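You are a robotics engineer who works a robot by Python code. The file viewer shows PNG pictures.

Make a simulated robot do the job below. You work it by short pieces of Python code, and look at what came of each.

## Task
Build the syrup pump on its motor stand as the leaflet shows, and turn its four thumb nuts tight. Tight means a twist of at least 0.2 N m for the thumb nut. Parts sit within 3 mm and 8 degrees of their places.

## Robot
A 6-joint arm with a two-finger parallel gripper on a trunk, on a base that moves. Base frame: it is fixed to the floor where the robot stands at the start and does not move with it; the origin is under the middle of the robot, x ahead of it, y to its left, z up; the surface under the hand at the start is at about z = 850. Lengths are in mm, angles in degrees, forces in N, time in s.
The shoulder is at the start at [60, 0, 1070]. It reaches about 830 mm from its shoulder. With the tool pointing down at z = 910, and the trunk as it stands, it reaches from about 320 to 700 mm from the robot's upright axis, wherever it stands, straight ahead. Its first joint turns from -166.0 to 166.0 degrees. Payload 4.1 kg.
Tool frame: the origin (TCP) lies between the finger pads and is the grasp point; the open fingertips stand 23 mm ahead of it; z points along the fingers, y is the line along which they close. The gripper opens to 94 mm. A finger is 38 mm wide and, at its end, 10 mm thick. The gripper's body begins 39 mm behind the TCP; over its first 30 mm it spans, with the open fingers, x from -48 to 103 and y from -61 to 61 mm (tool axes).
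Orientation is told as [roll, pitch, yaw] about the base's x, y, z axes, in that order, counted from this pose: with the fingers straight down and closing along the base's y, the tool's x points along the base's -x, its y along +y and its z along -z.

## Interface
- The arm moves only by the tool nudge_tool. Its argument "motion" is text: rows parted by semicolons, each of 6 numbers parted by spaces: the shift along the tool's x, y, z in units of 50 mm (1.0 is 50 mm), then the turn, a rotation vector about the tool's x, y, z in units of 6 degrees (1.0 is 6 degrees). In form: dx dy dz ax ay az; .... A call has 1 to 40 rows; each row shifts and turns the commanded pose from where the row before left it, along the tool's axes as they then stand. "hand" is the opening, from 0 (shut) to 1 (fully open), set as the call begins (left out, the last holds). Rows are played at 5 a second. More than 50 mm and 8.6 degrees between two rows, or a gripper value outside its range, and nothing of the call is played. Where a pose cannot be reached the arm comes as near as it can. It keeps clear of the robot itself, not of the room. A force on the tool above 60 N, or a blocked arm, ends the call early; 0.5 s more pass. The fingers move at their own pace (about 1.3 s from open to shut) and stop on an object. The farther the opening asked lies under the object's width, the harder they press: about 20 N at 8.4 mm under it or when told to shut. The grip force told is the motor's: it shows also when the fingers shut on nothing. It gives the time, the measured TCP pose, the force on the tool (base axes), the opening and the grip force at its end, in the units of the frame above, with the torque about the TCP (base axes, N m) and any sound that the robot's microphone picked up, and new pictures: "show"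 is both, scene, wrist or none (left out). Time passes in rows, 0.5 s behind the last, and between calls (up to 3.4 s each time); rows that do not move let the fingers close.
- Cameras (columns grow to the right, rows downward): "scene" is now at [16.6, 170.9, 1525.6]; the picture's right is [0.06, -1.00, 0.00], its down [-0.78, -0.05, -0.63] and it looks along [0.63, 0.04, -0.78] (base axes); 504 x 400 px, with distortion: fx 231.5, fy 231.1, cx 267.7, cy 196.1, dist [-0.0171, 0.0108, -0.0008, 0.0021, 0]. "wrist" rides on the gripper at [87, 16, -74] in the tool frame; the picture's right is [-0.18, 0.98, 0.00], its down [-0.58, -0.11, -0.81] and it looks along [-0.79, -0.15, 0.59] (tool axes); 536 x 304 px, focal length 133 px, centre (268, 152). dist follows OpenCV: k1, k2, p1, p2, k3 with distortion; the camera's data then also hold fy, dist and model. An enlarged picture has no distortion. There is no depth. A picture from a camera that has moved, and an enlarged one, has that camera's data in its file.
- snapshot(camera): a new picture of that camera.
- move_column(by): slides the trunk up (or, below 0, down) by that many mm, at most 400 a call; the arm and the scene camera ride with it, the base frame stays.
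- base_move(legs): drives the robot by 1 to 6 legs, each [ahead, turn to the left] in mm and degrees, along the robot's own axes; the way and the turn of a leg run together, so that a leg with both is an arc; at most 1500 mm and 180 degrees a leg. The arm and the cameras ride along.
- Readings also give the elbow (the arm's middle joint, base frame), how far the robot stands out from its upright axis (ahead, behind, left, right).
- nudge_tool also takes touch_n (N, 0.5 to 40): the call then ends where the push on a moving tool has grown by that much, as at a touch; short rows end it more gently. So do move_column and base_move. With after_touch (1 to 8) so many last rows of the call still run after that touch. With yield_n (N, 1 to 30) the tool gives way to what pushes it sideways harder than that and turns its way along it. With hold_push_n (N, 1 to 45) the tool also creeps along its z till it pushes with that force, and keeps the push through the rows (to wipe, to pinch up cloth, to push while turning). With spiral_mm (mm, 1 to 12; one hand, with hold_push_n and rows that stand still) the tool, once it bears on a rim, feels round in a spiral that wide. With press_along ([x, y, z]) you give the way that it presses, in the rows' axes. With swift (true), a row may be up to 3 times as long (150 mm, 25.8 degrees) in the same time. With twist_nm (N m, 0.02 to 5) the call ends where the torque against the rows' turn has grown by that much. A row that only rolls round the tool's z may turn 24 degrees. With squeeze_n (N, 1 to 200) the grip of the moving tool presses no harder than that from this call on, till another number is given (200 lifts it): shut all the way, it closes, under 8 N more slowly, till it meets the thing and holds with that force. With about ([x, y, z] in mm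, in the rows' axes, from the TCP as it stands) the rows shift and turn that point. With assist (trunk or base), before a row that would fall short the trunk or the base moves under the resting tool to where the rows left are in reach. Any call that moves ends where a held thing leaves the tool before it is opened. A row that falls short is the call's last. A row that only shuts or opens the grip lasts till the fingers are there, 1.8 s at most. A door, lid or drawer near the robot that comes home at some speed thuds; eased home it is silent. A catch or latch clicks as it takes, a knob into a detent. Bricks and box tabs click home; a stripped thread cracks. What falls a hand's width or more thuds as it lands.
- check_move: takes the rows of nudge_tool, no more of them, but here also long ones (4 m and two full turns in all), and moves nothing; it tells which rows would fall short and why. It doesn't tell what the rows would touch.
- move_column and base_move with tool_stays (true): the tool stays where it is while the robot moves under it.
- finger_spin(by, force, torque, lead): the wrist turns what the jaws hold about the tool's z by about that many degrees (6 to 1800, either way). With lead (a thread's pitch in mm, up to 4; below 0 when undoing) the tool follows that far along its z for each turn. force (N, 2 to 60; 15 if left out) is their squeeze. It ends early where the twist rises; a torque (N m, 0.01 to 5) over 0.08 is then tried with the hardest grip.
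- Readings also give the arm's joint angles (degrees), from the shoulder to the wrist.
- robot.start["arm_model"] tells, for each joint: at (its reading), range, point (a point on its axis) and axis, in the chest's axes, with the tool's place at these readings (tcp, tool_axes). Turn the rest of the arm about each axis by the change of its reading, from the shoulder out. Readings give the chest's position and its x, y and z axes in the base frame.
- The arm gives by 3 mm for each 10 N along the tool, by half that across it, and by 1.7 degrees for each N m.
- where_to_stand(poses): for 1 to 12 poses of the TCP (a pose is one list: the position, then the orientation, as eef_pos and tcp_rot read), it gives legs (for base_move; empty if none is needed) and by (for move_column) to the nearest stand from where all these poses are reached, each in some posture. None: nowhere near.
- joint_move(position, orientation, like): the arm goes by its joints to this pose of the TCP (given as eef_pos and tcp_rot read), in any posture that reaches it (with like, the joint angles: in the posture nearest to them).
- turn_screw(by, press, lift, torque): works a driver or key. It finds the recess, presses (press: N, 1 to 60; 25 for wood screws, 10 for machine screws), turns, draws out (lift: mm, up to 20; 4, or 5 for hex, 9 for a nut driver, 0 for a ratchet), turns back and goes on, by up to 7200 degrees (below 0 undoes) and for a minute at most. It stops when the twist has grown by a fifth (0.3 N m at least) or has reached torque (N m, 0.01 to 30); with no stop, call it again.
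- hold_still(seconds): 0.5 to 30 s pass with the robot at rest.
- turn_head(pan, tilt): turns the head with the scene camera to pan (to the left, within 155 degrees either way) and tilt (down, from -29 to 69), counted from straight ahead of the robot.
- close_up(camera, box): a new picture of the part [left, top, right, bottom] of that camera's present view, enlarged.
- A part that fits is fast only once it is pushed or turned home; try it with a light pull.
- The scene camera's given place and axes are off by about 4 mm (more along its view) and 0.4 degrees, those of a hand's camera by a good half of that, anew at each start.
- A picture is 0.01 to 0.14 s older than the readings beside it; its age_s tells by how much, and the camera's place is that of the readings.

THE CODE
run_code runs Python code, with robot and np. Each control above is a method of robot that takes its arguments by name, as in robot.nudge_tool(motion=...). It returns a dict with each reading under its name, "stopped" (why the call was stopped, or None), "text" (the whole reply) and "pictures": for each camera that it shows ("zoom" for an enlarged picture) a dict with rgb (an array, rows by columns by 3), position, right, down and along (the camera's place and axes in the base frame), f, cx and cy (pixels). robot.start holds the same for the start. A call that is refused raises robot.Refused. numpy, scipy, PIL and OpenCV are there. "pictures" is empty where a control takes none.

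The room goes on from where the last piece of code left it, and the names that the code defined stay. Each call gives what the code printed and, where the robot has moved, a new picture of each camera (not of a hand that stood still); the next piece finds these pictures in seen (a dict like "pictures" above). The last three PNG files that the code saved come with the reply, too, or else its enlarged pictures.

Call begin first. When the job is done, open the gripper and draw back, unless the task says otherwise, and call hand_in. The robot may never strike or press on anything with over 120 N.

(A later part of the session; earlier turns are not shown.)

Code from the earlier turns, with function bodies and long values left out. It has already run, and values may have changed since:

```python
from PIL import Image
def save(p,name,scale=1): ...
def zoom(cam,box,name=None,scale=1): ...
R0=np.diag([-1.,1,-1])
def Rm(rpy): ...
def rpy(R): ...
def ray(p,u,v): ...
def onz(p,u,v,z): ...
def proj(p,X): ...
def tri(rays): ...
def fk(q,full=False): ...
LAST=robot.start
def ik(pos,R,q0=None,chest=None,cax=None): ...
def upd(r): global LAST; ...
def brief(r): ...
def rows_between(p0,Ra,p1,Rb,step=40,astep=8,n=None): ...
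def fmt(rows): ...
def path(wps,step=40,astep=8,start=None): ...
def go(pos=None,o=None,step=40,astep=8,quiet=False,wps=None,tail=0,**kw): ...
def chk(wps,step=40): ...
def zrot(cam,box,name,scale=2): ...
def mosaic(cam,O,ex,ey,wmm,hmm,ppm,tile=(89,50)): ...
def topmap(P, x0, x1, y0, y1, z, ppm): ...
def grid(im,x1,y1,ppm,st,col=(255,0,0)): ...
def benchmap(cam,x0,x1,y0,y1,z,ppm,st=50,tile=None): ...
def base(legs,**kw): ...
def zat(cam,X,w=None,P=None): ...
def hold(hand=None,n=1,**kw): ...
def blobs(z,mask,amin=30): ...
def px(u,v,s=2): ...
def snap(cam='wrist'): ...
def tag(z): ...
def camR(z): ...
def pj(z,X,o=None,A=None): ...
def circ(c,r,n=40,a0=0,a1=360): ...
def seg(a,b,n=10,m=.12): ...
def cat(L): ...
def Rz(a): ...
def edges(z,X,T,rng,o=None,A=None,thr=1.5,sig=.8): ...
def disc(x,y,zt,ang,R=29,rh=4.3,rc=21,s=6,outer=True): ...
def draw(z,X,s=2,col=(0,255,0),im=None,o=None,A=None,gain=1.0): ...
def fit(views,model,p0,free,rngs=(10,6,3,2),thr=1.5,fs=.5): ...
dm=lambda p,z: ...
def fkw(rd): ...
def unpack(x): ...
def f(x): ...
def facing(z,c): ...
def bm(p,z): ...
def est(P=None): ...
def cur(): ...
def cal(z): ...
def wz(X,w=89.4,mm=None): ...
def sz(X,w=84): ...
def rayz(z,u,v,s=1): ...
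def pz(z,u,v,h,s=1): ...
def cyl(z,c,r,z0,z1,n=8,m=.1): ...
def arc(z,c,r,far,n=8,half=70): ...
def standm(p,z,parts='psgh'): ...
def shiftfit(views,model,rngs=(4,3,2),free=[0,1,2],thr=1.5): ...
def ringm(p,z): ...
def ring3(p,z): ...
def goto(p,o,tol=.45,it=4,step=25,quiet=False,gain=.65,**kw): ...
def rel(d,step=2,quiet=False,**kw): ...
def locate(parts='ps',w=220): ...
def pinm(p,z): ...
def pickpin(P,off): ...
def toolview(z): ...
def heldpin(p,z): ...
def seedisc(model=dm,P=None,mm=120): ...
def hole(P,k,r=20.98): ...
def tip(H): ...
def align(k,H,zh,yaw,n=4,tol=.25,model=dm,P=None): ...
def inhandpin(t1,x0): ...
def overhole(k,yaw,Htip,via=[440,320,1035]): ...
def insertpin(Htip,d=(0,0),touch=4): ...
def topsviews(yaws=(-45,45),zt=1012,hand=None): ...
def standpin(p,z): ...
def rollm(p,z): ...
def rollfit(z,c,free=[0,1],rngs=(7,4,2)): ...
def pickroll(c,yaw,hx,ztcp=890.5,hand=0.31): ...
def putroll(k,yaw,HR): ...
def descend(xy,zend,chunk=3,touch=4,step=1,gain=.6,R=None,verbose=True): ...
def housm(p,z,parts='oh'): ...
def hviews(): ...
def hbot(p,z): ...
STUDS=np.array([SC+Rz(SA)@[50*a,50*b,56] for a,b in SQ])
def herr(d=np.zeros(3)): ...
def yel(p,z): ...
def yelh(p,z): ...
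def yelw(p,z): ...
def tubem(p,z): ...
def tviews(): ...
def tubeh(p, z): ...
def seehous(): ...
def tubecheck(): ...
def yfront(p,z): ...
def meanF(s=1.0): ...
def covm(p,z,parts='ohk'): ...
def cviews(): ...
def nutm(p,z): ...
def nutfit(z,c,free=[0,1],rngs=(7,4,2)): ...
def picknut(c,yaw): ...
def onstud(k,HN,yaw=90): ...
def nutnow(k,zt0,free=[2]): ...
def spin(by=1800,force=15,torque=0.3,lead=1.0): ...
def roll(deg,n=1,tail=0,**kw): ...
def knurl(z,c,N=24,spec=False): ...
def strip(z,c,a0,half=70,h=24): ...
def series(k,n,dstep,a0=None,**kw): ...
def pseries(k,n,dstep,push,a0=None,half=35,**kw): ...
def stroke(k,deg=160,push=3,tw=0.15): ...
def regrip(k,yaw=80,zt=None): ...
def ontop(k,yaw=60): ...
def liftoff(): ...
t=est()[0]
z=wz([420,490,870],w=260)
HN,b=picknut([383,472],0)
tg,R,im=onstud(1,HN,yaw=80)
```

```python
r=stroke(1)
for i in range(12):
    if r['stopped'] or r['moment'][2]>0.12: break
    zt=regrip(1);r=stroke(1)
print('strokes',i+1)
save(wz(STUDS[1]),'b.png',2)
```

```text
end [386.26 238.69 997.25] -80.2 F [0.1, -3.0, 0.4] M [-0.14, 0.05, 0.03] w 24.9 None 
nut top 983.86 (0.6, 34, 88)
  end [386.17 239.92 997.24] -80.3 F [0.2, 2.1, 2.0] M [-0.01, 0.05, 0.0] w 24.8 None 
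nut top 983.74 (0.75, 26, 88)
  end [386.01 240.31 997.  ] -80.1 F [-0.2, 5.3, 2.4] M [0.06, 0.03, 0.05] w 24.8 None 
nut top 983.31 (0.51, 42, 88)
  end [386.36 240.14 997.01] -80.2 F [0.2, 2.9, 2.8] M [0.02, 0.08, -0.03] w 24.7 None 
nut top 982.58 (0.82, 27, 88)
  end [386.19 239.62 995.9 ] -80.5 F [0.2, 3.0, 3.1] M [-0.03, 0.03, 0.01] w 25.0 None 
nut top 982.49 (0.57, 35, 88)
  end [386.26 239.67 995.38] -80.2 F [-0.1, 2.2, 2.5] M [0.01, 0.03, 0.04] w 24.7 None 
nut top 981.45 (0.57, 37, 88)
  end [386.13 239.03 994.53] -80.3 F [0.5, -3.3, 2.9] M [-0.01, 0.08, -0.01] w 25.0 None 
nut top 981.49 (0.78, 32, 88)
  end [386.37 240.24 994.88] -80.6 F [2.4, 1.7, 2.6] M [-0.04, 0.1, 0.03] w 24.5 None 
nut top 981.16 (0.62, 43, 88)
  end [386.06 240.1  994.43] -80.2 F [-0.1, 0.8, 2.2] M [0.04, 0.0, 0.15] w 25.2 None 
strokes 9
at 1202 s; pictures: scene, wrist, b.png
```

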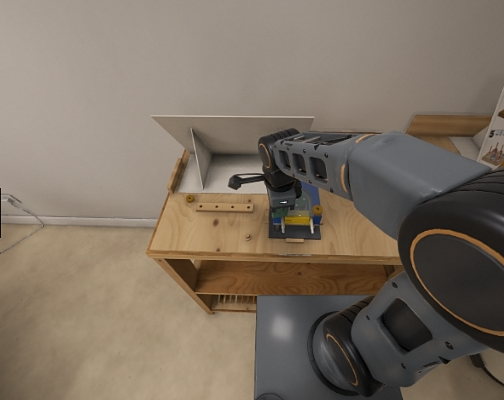

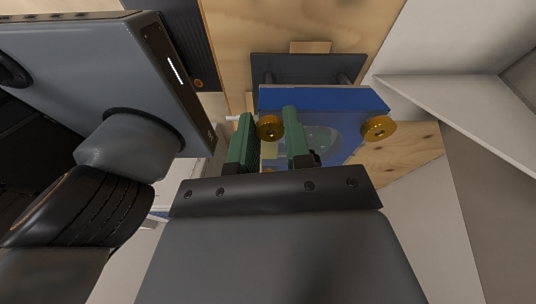

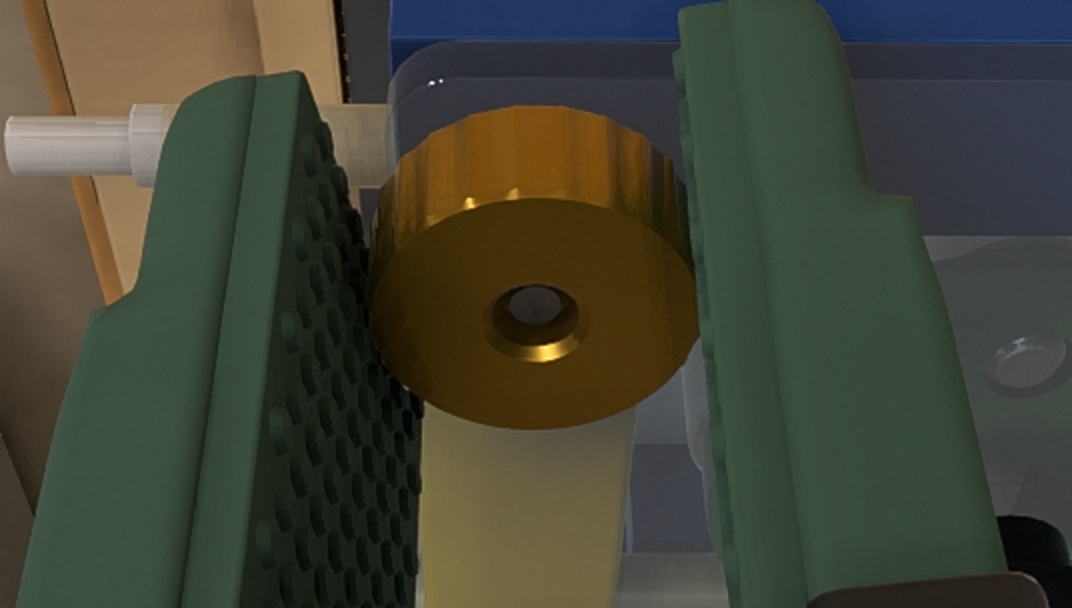

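```python
def ptight(k,goal=0.335,nmax=20):
    M=[]
    for i in range(nmax):
        r=roll(5 if (len(M)<2 or np.mean(M[-2:])<0.27) else 3,n=3,hold_push_n=42);M.append(r['moment'][2])
        print('%.0f: %.2f (%.0f)'%(r['tcp_rot'][2],M[-1],r['wrist_force'][2]),r.get('sound',''),end=' | ')
        if r['stopped']: print(r['stopped']);break
        if len(M)>3 and np.mean(M[-3:])>goal: break
    print('last3',np.mean(M[-3:]));return M
im=ontop(1);Image.fromarray(im).save('a.png')
hold(n=8,hold_push_n=42)
M3=ptight(1)
liftoff()
p,im=nutnow(1,979.5);Image.fromarray(im).save('b.png')
```

```text
t 1202.6 pos [385.8, 238.2, 991.2] rot [0.0, -0.1, -80.4] F [-0.9, 0.1, 0.6] M [0.0, 0.0, -0.05] w 37.9 g 0.1 | stop: None
    mean force: [0.13, 1.04, 0.99] / joints allow a turn about the tool's z of: [60.0, -270.0]
nut top free [386.88 240.42 979.12] (0.23, 60, 88) | on axis 980.6046357253626 | TCP [ 385.92  239.13 1009.02] [-0.2   0.03 60.01]
t 1210.2 pos [387.2, 238.5, 1008.1] rot [-0.3, 0.0, 60.0] F [-0.2, -0.1, 0.0] M [-0.01, -0.01, 0.01] w 14.2 g 0.1 | stop: None
    mean force: [-0.01, 0.07, 0.03] / joints allow a turn about the tool's z of: [200.0, -130.0]
z 1006.8 exy [ 0.07 -0.28] F [0.0, 0.3, -0.2] M [0.0, -0.01, 0.02] w 14.2  
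z 1004.4 exy [ 0.3  -0.44] F [0.2, 0.4, -0.2] M [0.03, 0.0, 0.0] w 14.2  
z 1003.8 exy [-0.23  0.2 ] F [-0.7, 0.3, 0.7] M [0.0, 0.0, 0.0] w 14.1 STOP stopped in row 5: the force on the tool changed by as much a 
t 1216.2 pos [386.6, 239.6, 1004.0] rot [-0.2, -0.3, 60.0] F [-2.6, -1.4, 42.1] M [0.03, 0.31, 0.01] w 14.2 g 0.2 | stop: None
    mean force: [-1.78, -2.05, 33.55] / joints allow a turn about the tool's z of: [200.0, -130.0]
56: 0.11 (41)  | 51: 0.14 (41)  | 46: 0.17 (40)  | 41: 0.15 (44)  | 36: 0.16 (42)  | 30: 0.21 (44)  | 26: 0.22 (40)  | 21: 0.21 (43)  | 16: 0.28 (40)  | 11: 0.26 (42)  | 8: 0.27 (42)  | 3: 0.32 (41)  | 0: 0.33 (40)  | -3: 0.34 (40)  | -6: 0.34 (40)  | last3 0.33666666666666667
t 1232.4 pos [385.0, 239.1, 1024.6] rot [-0.1, -0.2, -7.2] F [0.0, -0.3, 0.7] M [0.04, 0.0, 0.0] w 14.2 g 0.0 | stop: None
    joints allow a turn about the tool's z of: [130.0, -200.0]
nut top free [388.03 239.45 979.33] (0.16, 60, 88) | on axis 979.4095028130669 | TCP [ 385.62  239.91 1024.58] [-0.08 -0.34 -7.21]
at 1232 s; pictures: scene, wrist, a.png, b.png
```

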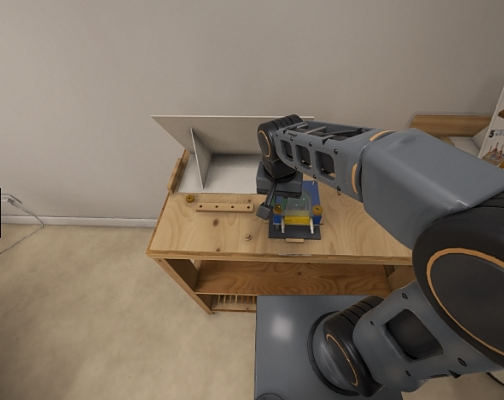

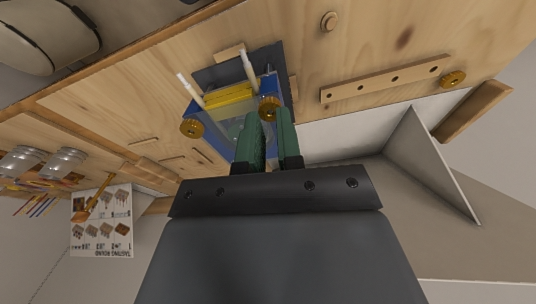

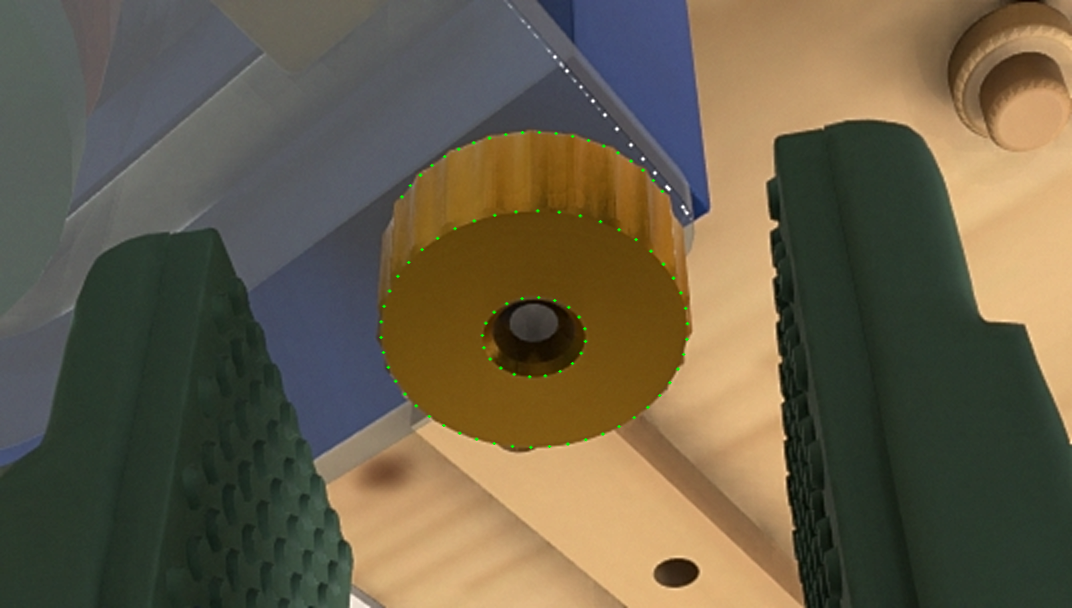

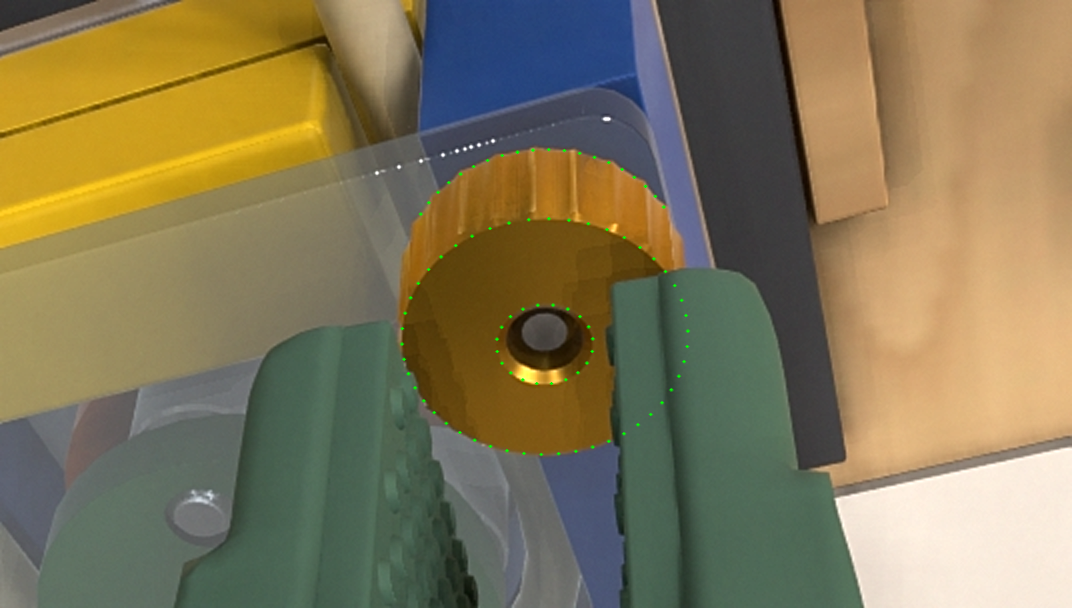

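```python
t=est()[0]
go([t[0],t[1],1036],[0,0,0],quiet=True,step=15)
r=go(wps=[([420,400,1036],[0,0,0]),([460,520,1020],[0,0,0]),([465,520,960],[0,0,0])],step=30,hand=0.38)
print(r['stands out'],r['robot x, y, heading'],r['joint angles'],r['elbow'])
z=wz([497,520,870],w=260);save(z,'b.png',2)
z=wz([497,520,870]);p,q,X=nutfit(z,[497,520,874.8],rngs=(14,8,4,2));print(p,q);Image.fromarray(draw(z,X,gain=1.3)).save('a.png')
save(sz([500,520,1020],130),'c.png',2)
```

```text
t 1236.3 pos [466.5, 519.9, 960.0] rot [0.2, 0.2, 0.1] F [0.0, -0.3, 0.8] M [0.0, -0.01, 0.03] w 36.4 g 0.0 | stop: None
    joints allow a turn about the tool's z of: [120.0, -220.0]
[488.0, 261.0, 473.0, 268.0] [32.5, 93.2, 0.3] [-48.2, 41.6, 0.0, 68.3, 0.3, 70.1, 48.6] [247.7, 271.4, 1215.1]
[499.72 520.22 874.8 ] (0.2, 73, 88)
at 1236 s; pictures: scene, wrist, b.png, a.png, c.png
```

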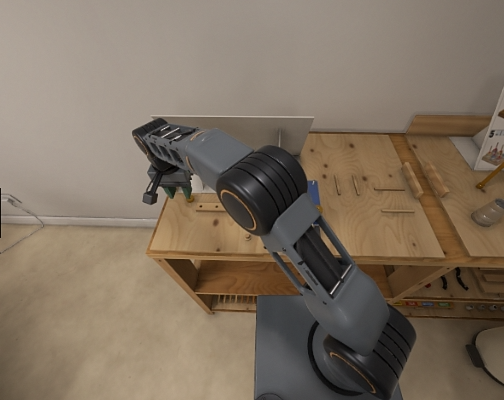

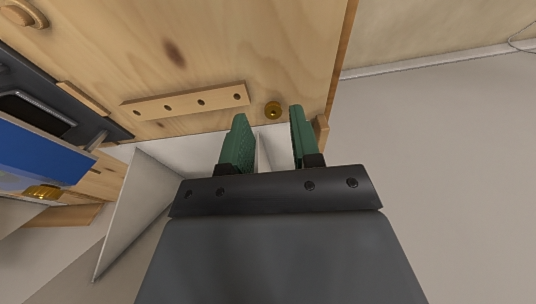

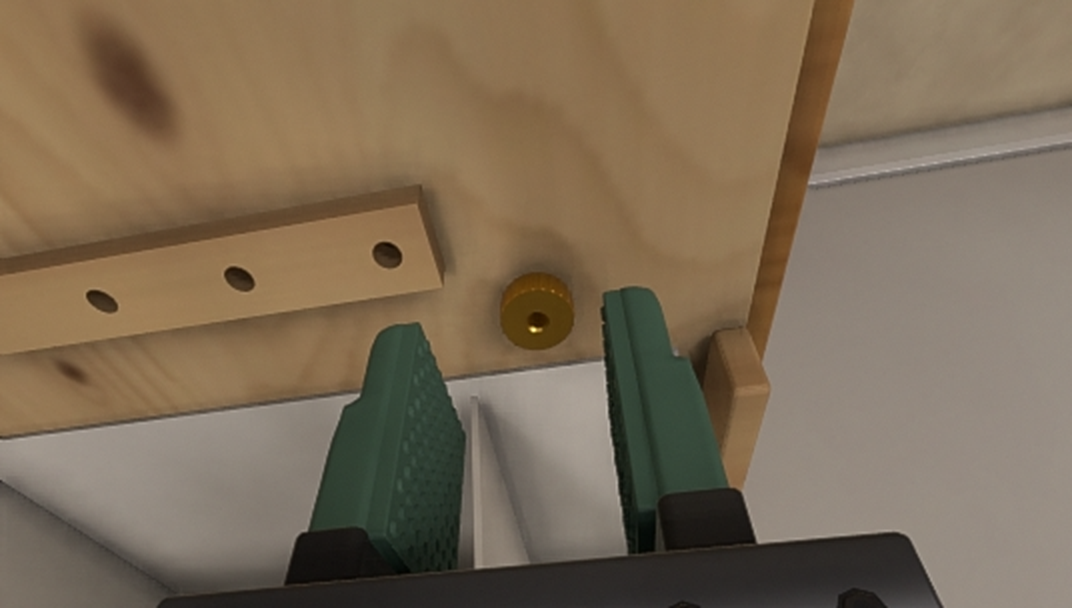

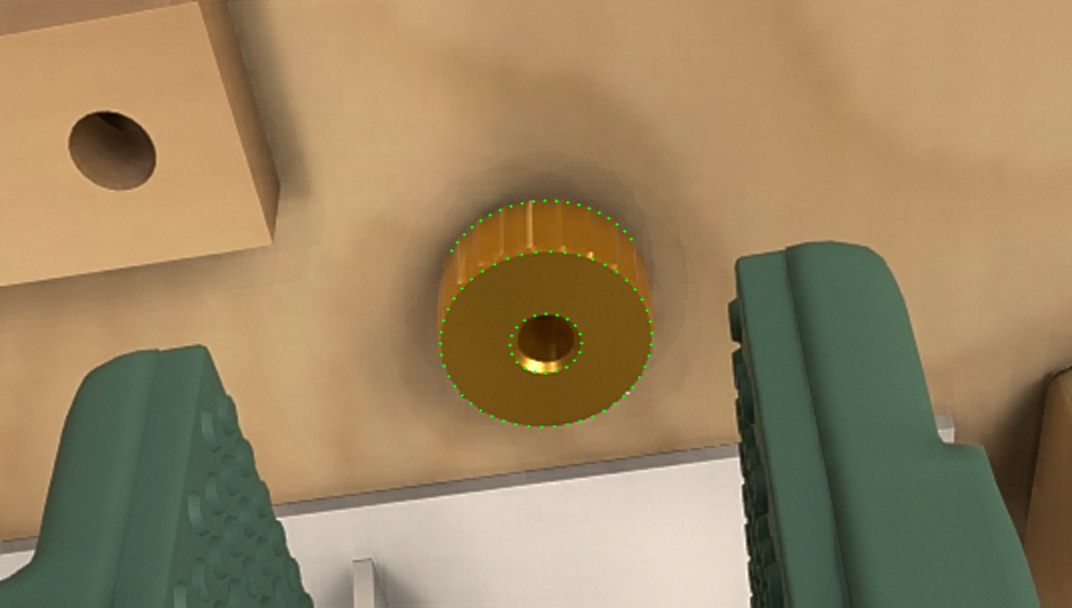

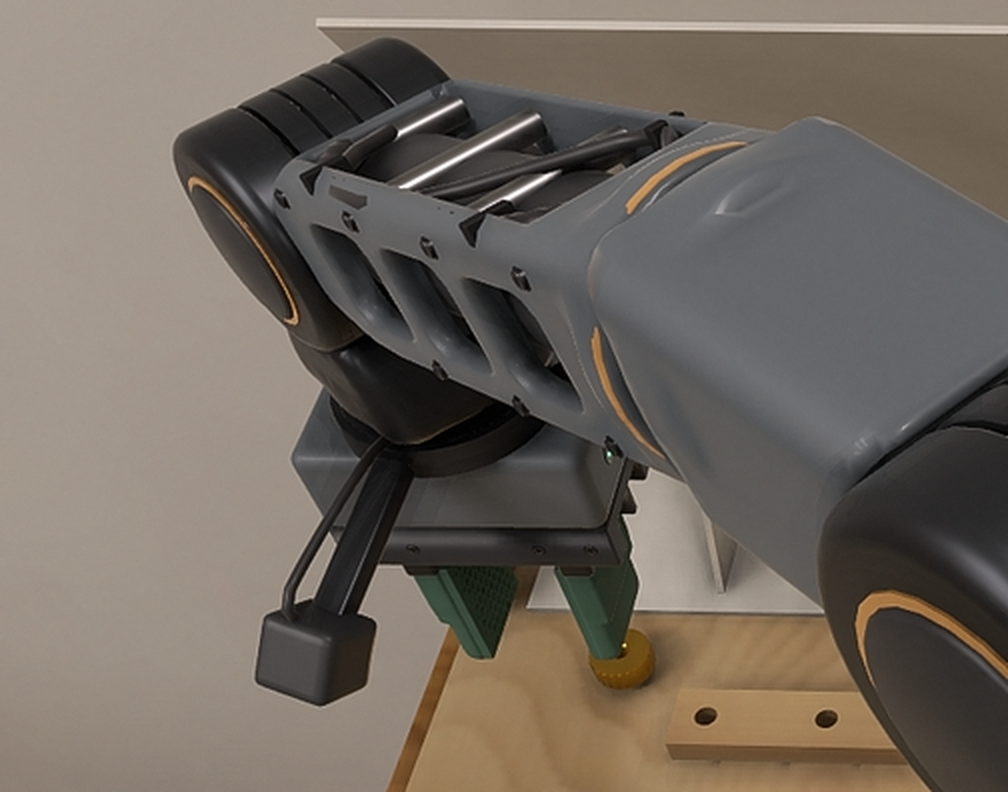

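```python
am=robot.start['arm_model'];print({k:v for k,v in am.items() if k in('tcp',)});
js=am['joints'] if 'joints' in am else am
try: print([np.round(np.linalg.norm(np.array(j['point'])-np.array(am['tcp']))) for j in js])
except Exception as e: print(am)
go([466,520,922],[0,0,0],step=15,quiet=True)
r=go([499.7,520.2,922],[0,0,0],step=4,touch_n=3)
print(r['stands out'])
save(sz([530,520,1020],130),'c.png',2)
```

```text
{'tcp': [423.4, -79.9, 99.7]}
{'at': [12.39, -0.2, 0.0, 102.38, 0.0, 77.82, -12.39], 'range': [[-164.0, 164.0], [-84.0, 118.0], [0.0, 0.0], [2.0, 147.0], [-164.0, 164.0], [-115.0, 115.0], [-172.0, 172.0]], 'point': [[60.0, 0.0, -160.8], [60.0, 0.0, 0.1], [59.7, 0.0, 93.7], [94.3, -7.6, 312.4], [204.7, -31.8, 325.0], [423.4, -79.9, 276.7], [423.4, -79.9, 206.7]], 'axis': [[0.0, 0.0, -1.0], [0.2146, 0.9767, 0.0], [0.0, 0.0, 0.0], [0.2146, 0.9767, 0.0], [0.9547, -0.2098, -0.211], [0.2146, 0.9767, 0.0], [-0.0001, 0.0, -1.0]], 'slides': [False, False, False, False, False, False, False], 'tcp': [423.4, -79.9, 99.7], 'tool_axes': [[-1.0, 0.0001, 0.0001], [0.0001, 1.0, 0.0], [-0.0001, 0.0, -1.0]]}
t 1240.1 pos [497.3, 521.2, 921.4] rot [0.2, -0.2, -0.2] F [-0.5, -0.2, -0.8] M [0.02, 0.02, -0.01] w 36.4 g 0.1 | stop: None
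    joints allow a turn about the tool's z of: [120.0, -220.0]
[521.0, 261.0, 473.0, 268.0]
at 1240 s; pictures: scene, wrist, c.png
```

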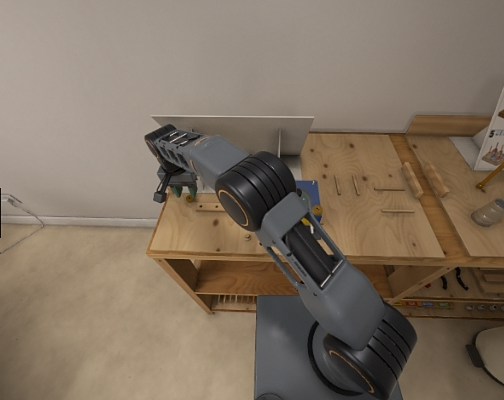

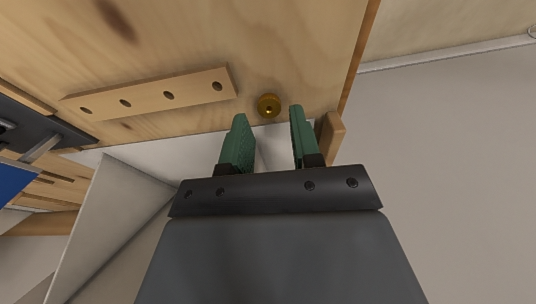

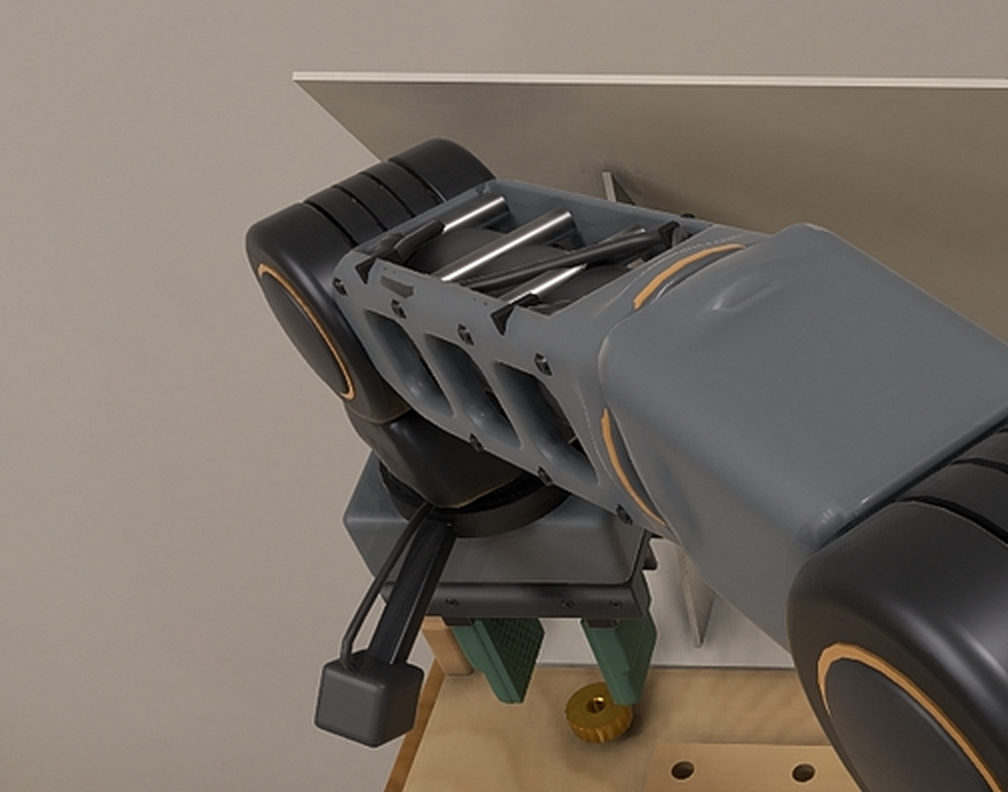

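```python
res=picknut([499.7,520.2],0)
assert res is not None
HN,b=res
Image.fromarray(b).save('a.png');print(HN)
t=est()[0]
go([450,t[1],t[2]],[0,0,0],step=10)
```

```text
nut [498.71 519.84 874.8 ] (0.42, 67, 88)
z 897.6 exy [-0.23 -0.41] F [-0.5, 0.3, 0.6] M [-0.02, 0.03, 0.01] w 36.5 STOP stopped in row 4: the force on the tool changed by as much a 
Traceback (most recent call last):
  File "code145", line 2, in <module>
    assert res is not None
           ^^^^^^^^^^^^^^^
AssertionError
at 1245 s; pictures: scene, wrist, 2453_zoom.png
```

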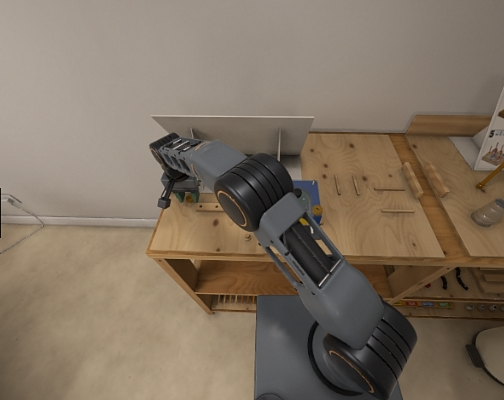

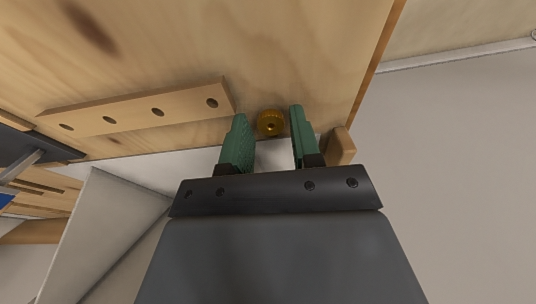

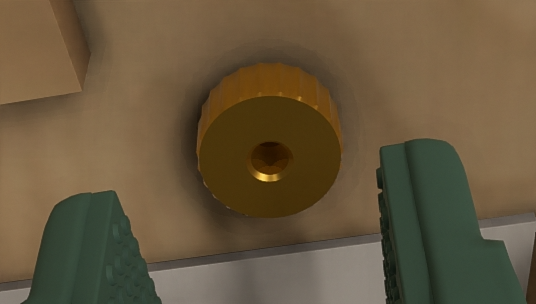

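```python
print(LAST['text'])
z=wz([488,505,872],w=130);save(z,'a.png',2)
save(sz([490,505,875],84),'b.png',2)
```

```text
time: 1245.3
eef_pos: [498.0, 518.6, 896.6]
tcp_rot: [0.1, 0.0, -0.1]
wrist_force: [-0.5, 0.3, 0.6]
moment: [-0.02, 0.03, 0.01]
gripper_width: 36.5
grasp_force: 0.2
joint angles: [-45.8, 50.2, 0.0, 64.3, 0.1, 65.4, 46.5]
elbow: [276.5, 288.1, 1181.9]
joints allow a turn about the tool's z of: [120.0, -210.0]
trunk travel left (down, up): [-439.0, 151.0]
robot x, y, heading: [32.6, 93.2, 0.3]
stands out: [521.0, 261.0, 472.0, 268.0]
chest position: [35.3, 94.2, 1010.1]
chest axes: [[0.9999, 0.0109, 0.0], [-0.0109, 0.9999, -0.0001], [0.0, 0.0001, 1.0]]
head pan, tilt: [0.0, 52.1]
stopped in row 4: the force on the tool changed by as much as was asked; the commanded pose now lies on the row's line, as far along as the tool got
at 1245 s; pictures: a.png, b.png
```

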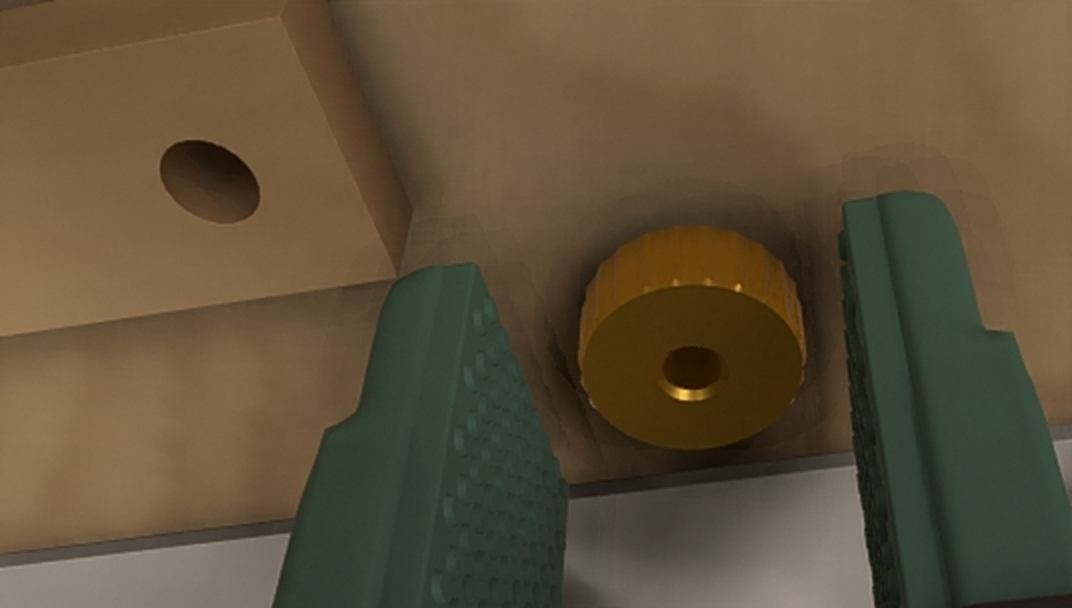

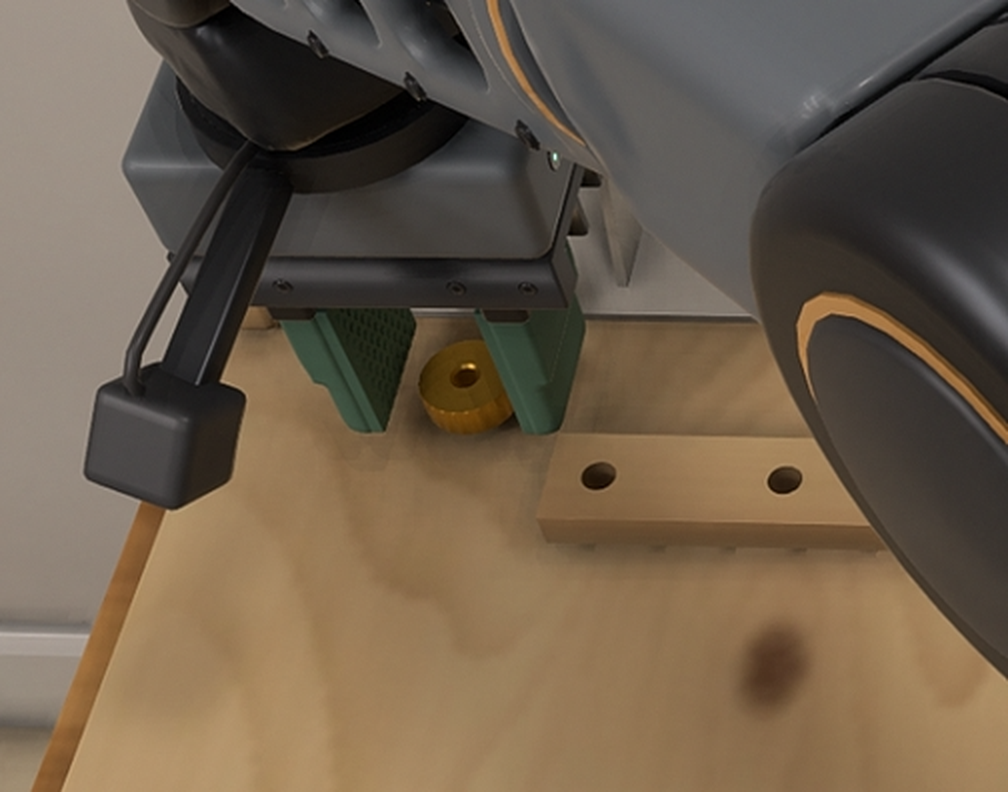

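```python
rel([0,0,16],step=5)
t=est()[0];yaw=-18;R=Rm([0,0,yaw])
r=go([498.8,519.9,913],R,step=4,astep=2,touch_n=4,hand=0.34)
assert not r['stopped']
z=wz([498.7,519.9,870]);p,q,_=nutfit(z,[498.7,519.9,874.8]);print(p,q)
r=descend(p,889.3,chunk=7,step=2,R=R)
save(wz([492,510,872],w=130),'a.png',2)
```

```text
now [498.7  519.96 913.9 ] [ 0.18 -0.1  -0.29] F [-0.2, -0.5, 0.7] M [-0.02, 0.01, 0.04] w 36.4 
t 1248.5 pos [498.7, 520.0, 912.0] rot [0.1, -0.1, -18.0] F [0.1, -0.8, 0.4] M [0.0, 0.02, -0.01] w 32.4 g 0.2 | stop: None
    joints allow a turn about the tool's z of: [100.0, -230.0]
[499.34 519.97 874.8 ] (0.16, 71, 88)
z 906.1 exy [0.11 0.77] F [-0.9, 0.4, 0.3] M [0.0, 0.02, -0.01] w 32.4  
z 898.3 exy [ 0.43 -0.95] F [0.0, 0.6, -0.5] M [0.0, -0.01, 0.0] w 32.4  
z 892.0 exy [-0.64 -0.02] F [-0.2, 0.4, 0.3] M [0.02, -0.02, -0.01] w 32.4  
z 888.8 exy [-0.5  -0.15] F [-0.2, -0.7, 0.0] M [0.02, -0.01, 0.04] w 32.4
at 1253 s; pictures: scene, wrist, a.png
```

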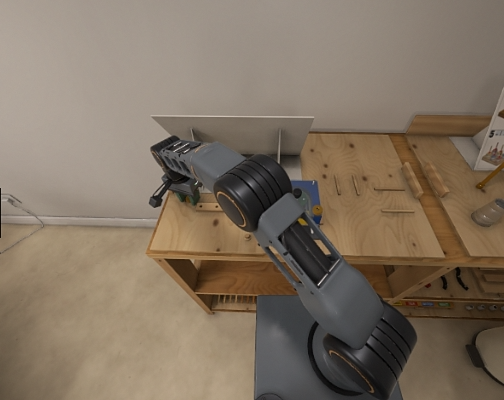

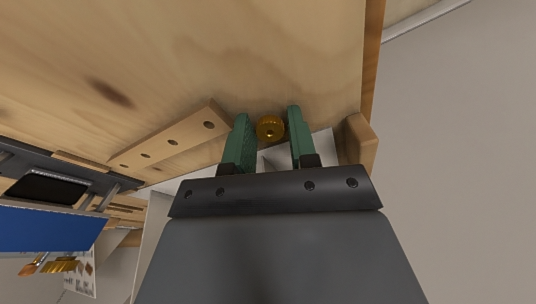

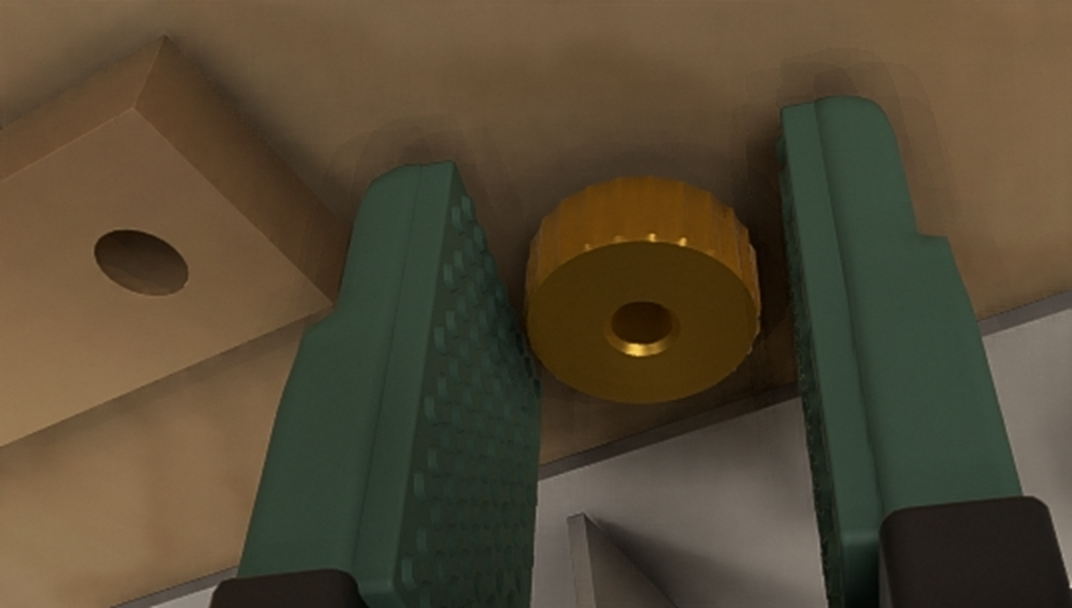

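```python
for i in range(3):
    z=wz([p[0],p[1],870]);pp,q,_=nutfit(z,p);e=pp[:2]-est()[0][:2];print('  centring',e)
    if abs((Rz(-yaw)@np.r_[e,0])[0])<.45: break
    rel([e[0]*.6,e[1]*.6,0],quiet=True,tail=1)
t0=est()[0];r=hold(0,squeeze_n=200,n=2);t1=est()[0];print('grip at',t0,t1)
rel([0,0,35],step=7,quiet=True)
rel([-55,0,5],step=10)
tv=toolview(wz(est()[0]+[0,0,-18]));zt=874.8-(t0[2]+t1[2])/2
p,q,X=nutfit(tv,[0,0,zt]);p2,q2,_=nutfit(tv,p,[0,1,2],(2,2));print('in hand',p,q,p2,q2)
HN=(p+p2)/2;Image.fromarray(draw(tv,X,gain=1.5)).save('a.png')
```

```text
centring [ 0.03 -0.46]
t 1253.7 pos [497.9, 518.2, 888.8] rot [0.1, -0.1, -18.0] F [0.4, 0.2, -0.3] M [-0.01, 0.01, -0.01] w 24.9 g 19.8 | stop: None
    mean force: [0.19, 0.0, 0.06] / joints allow a turn about the tool's z of: [100.0, -230.0]
grip at [498.84 519.81 888.83] [499.06 520.1  889.13]
now [444.13 519.42 929.17] [  0.18  -0.14 -17.85] F [0.6, 0.3, -1.2] M [0.0, 0.02, 0.0] w 24.9 
in hand [  0.55  -0.2  -14.18] (0.39, 68, 88) [  0.11  -0.13 -13.7 ] (0.2, 68, 88)
at 1257 s; pictures: scene, wrist, a.png
```

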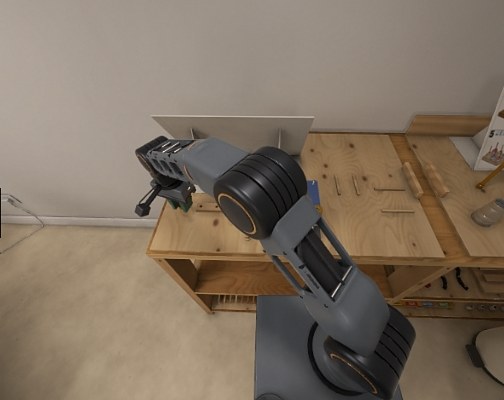

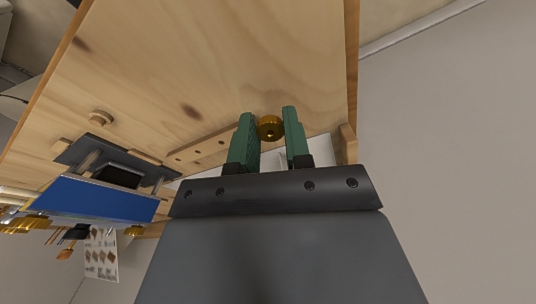

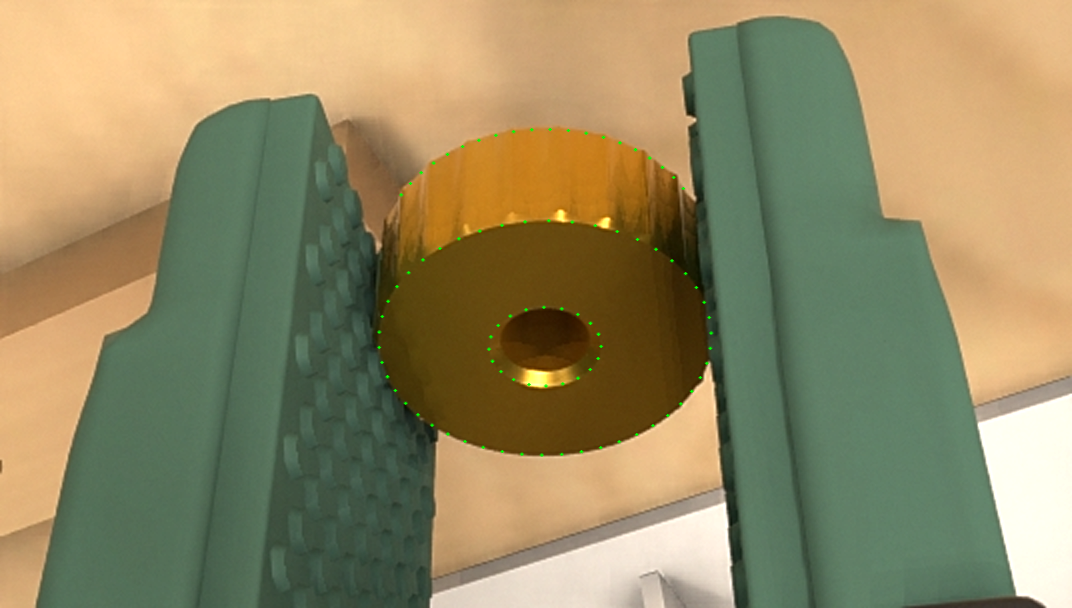

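```python
go(wps=[([440,519,1040],[0,0,0]),([440,200,1040],[0,0,0])],step=30,quiet=True)
tg,R,im=onstud(3,HN,yaw=80)
Image.fromarray(im).save('b.png')
if not LAST['stopped']:
    r=descend(tg,993,chunk=3,step=.4,R=R,touch=3)
print('nut bottom',est()[0][2]+HN[2]-12.8)
save(wz(STUDS[3]),'c.png',2)
```

```text
stud seen [ 0.57 -0.47] (0.41, 21, 24)
z 1014.2 exy [-0.07 -0.26] F [0.2, 1.6, -0.7] M [0.01, 0.01, 0.04] w 24.9  
z 1010.3 exy [-0.19 -0.04] F [1.0, -1.0, 0.3] M [0.04, -0.01, 0.0] w 24.9  
z 1008.2 exy [-0.1  -0.14] F [0.0, 0.0, -0.6] M [0.03, -0.02, 0.03] w 24.9  
z 1006.6 exy [-0.21  0.01] F [0.4, 0.4, -1.2] M [0.03, -0.01, -0.04] w 24.9  
z 1004.5 exy [-0.11  0.09] F [0.6, -0.1, 0.6] M [-0.01, 0.0, -0.03] w 24.9 STOP stopped in row 7: the force on the tool changed by as much a 
nut bottom 977.7895194951842
nut bottom 977.7895194951842
at 1271 s; pictures: scene, wrist, b.png, c.png
```

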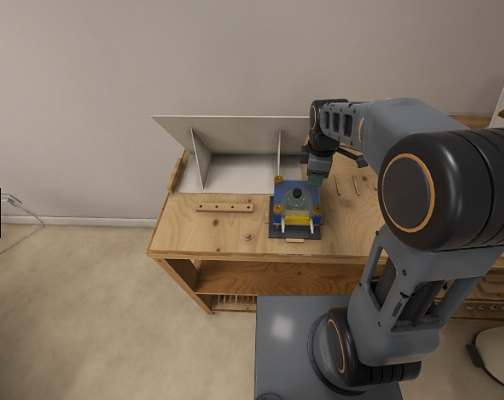

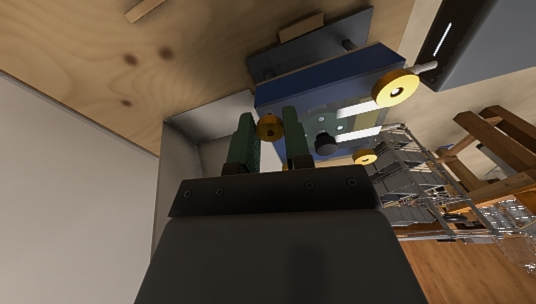

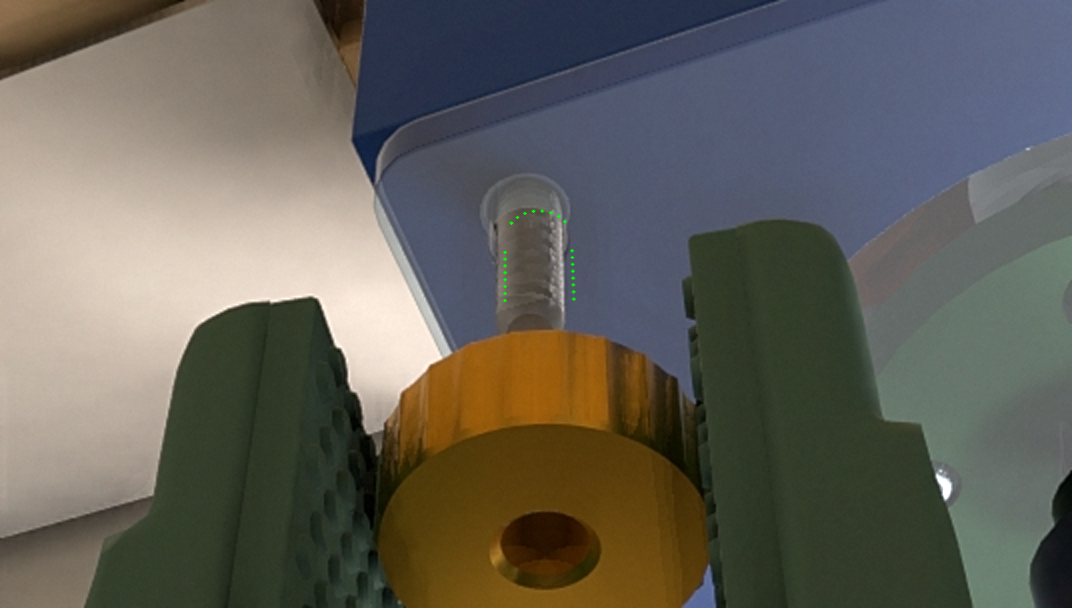

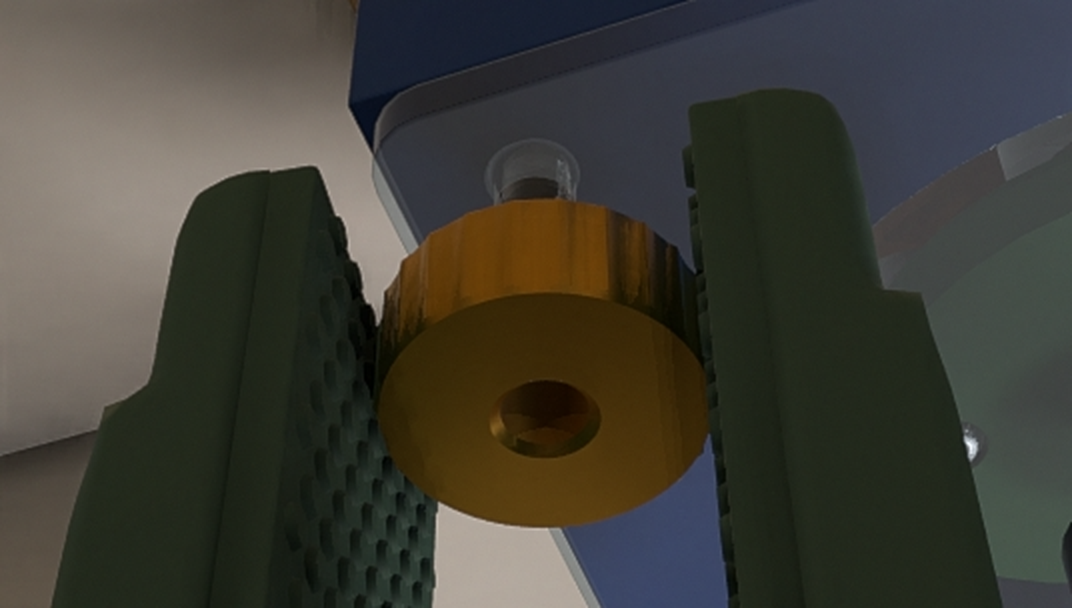

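```python
rel([0,0,2],step=1,quiet=True)
STUDS[3][:2]+=np.array([0.6,-0.3]);tg=STUDS[3]-R@R0@HN
goto([tg[0],tg[1],1006.3],R,step=1,it=3,tol=.35)
r=descend(tg,993,chunk=2.5,step=.4,R=R,touch=3)
print('nut bottom',est()[0][2]+HN[2]-12.8)
save(wz(STUDS[3]),'c.png',2)
```

```text
at [ 484.84  136.83 1006.81] [ 0.01 -0.11 80.1 ] err [ 0.32 -0.13  0.51] tries 2 F [-0.5, -0.3, 0.2] w 24.9
z 1004.3 exy [0.54 0.62] F [0.0, 0.9, -0.3] M [0.0, -0.02, 0.0] w 24.9  
z 1001.5 exy [0.55 0.38] F [0.2, 2.9, 0.4] M [0.07, 0.01, -0.01] w 24.9 STOP stopped in row 7: the force on the tool changed by as much a 
nut bottom 974.7676740464711
at 1277 s; pictures: scene, wrist, c.png
```

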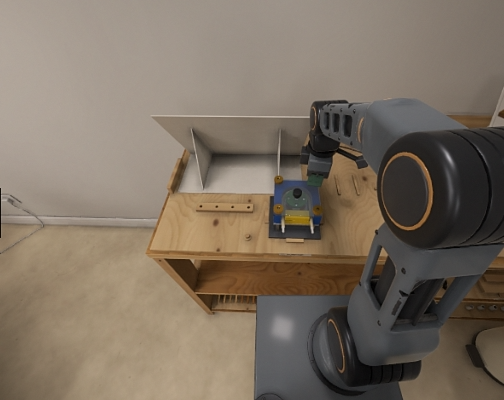

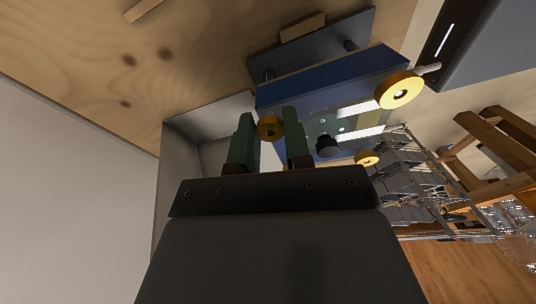

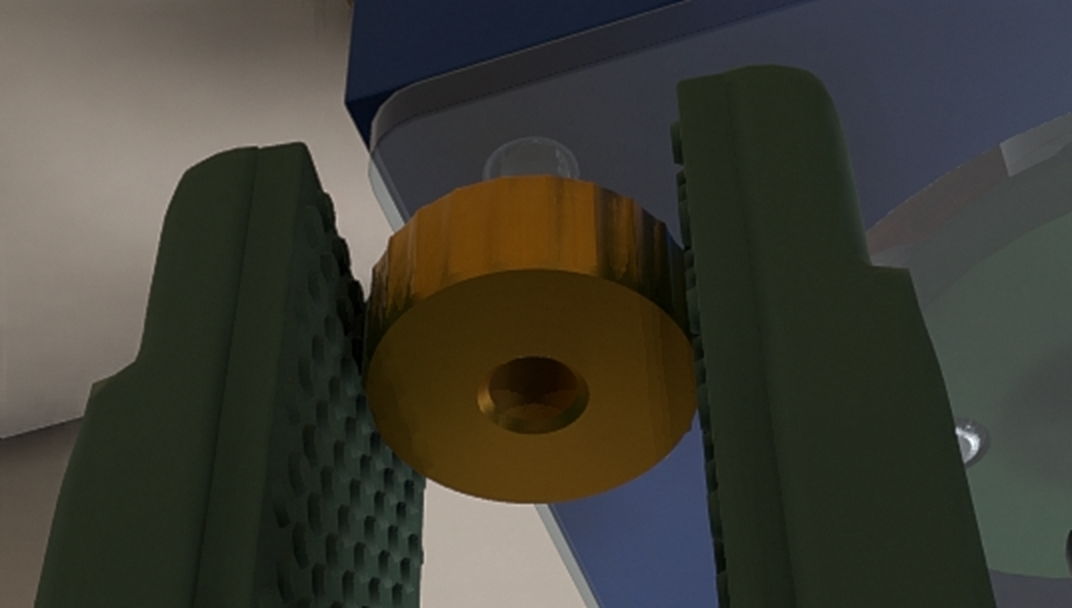

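```python
tg=tg+np.array([0.3,0.7,0]);STUDS[3][:2]+=np.array([0.1,0.4])
for i in range(3):
    r=descend(tg,993,chunk=2,step=.4,R=R,touch=4)
    if est()[0][2]<998.9: break
nb=est()[0][2]+HN[2]-12.8;print('nut bottom',nb)
assert 970<nb<972.3
r=stroke(3)
for i in range(12):
    if r['stopped'] or r['moment'][2]>0.12: break
    zt=regrip(3);r=stroke(3)
print('strokes',i+1)
save(wz(STUDS[3]),'b.png',2)
```

```text
z 1000.1 exy [ 0.17 -0.45] F [0.7, 2.7, 1.2] M [0.06, 0.0, 0.0] w 24.9  
z 998.7 exy [ 0.25 -0.37] F [0.8, 2.9, -0.3] M [0.02, -0.04, 0.0] w 24.9  
z 997.7 exy [ 0.1  -0.22] F [-0.2, 2.9, 3.0] M [0.06, 0.05, -0.04] w 24.9 STOP bearing with 3.0 N 
nut bottom 970.9186363955113
  end [484.55 136.2  997.42] -80.3 F [0.7, -1.4, 2.7] M [-0.01, 0.09, 0.03] w 24.9 None 
nut top 983.89 (0.36, 70, 88)
  end [485.05 135.03 996.79] -80.6 F [-0.1, -7.5, 3.0] M [-0.15, 0.04, -0.01] w 25.1 None 
nut top 983.04 (0.6, 35, 88)
  end [484.68 137.31 996.47] -80.2 F [-0.2, -0.1, 2.8] M [0.03, -0.01, 0.01] w 24.6 None 
nut top 983.1 (0.37, 44, 88)
  end [484.49 137.86 996.54] -80.3 F [-0.1, -1.2, 3.5] M [0.01, 0.05, 0.03] w 25.3 None 
nut top 982.88 (0.67, 18, 88)
  end [484.83 137.52 995.72] -80.5 F [-0.7, 3.4, 3.1] M [0.0, 0.08, 0.03] w 24.6 None 
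nut top 981.66 (0.46, 56, 88)
  end [484.93 137.7  995.1 ] -80.5 F [-0.2, 2.7, 1.5] M [-0.01, 0.0, 0.05] w 24.9 None 
nut top 981.16 (0.39, 69, 88)
  end [484.52 137.41 994.91] -80.3 F [0.6, 0.0, 2.9] M [-0.03, -0.03, 0.03] w 24.7 None 
nut top 981.18 (0.48, 48, 88)
  end [484.6  136.85 994.67] -80.5 F [-0.4, -2.7, 3.1] M [-0.09, 0.04, 0.03] w 24.8 None 
nut top 980.65 (0.86, 21, 88)
  end [484.6  137.19 994.36] -80.4 F [-0.6, -0.2, 2.6] M [-0.01, 0.0, 0.13] w 24.9 None 
strokes 9
at 1339 s; pictures: scene, wrist, b.png
```

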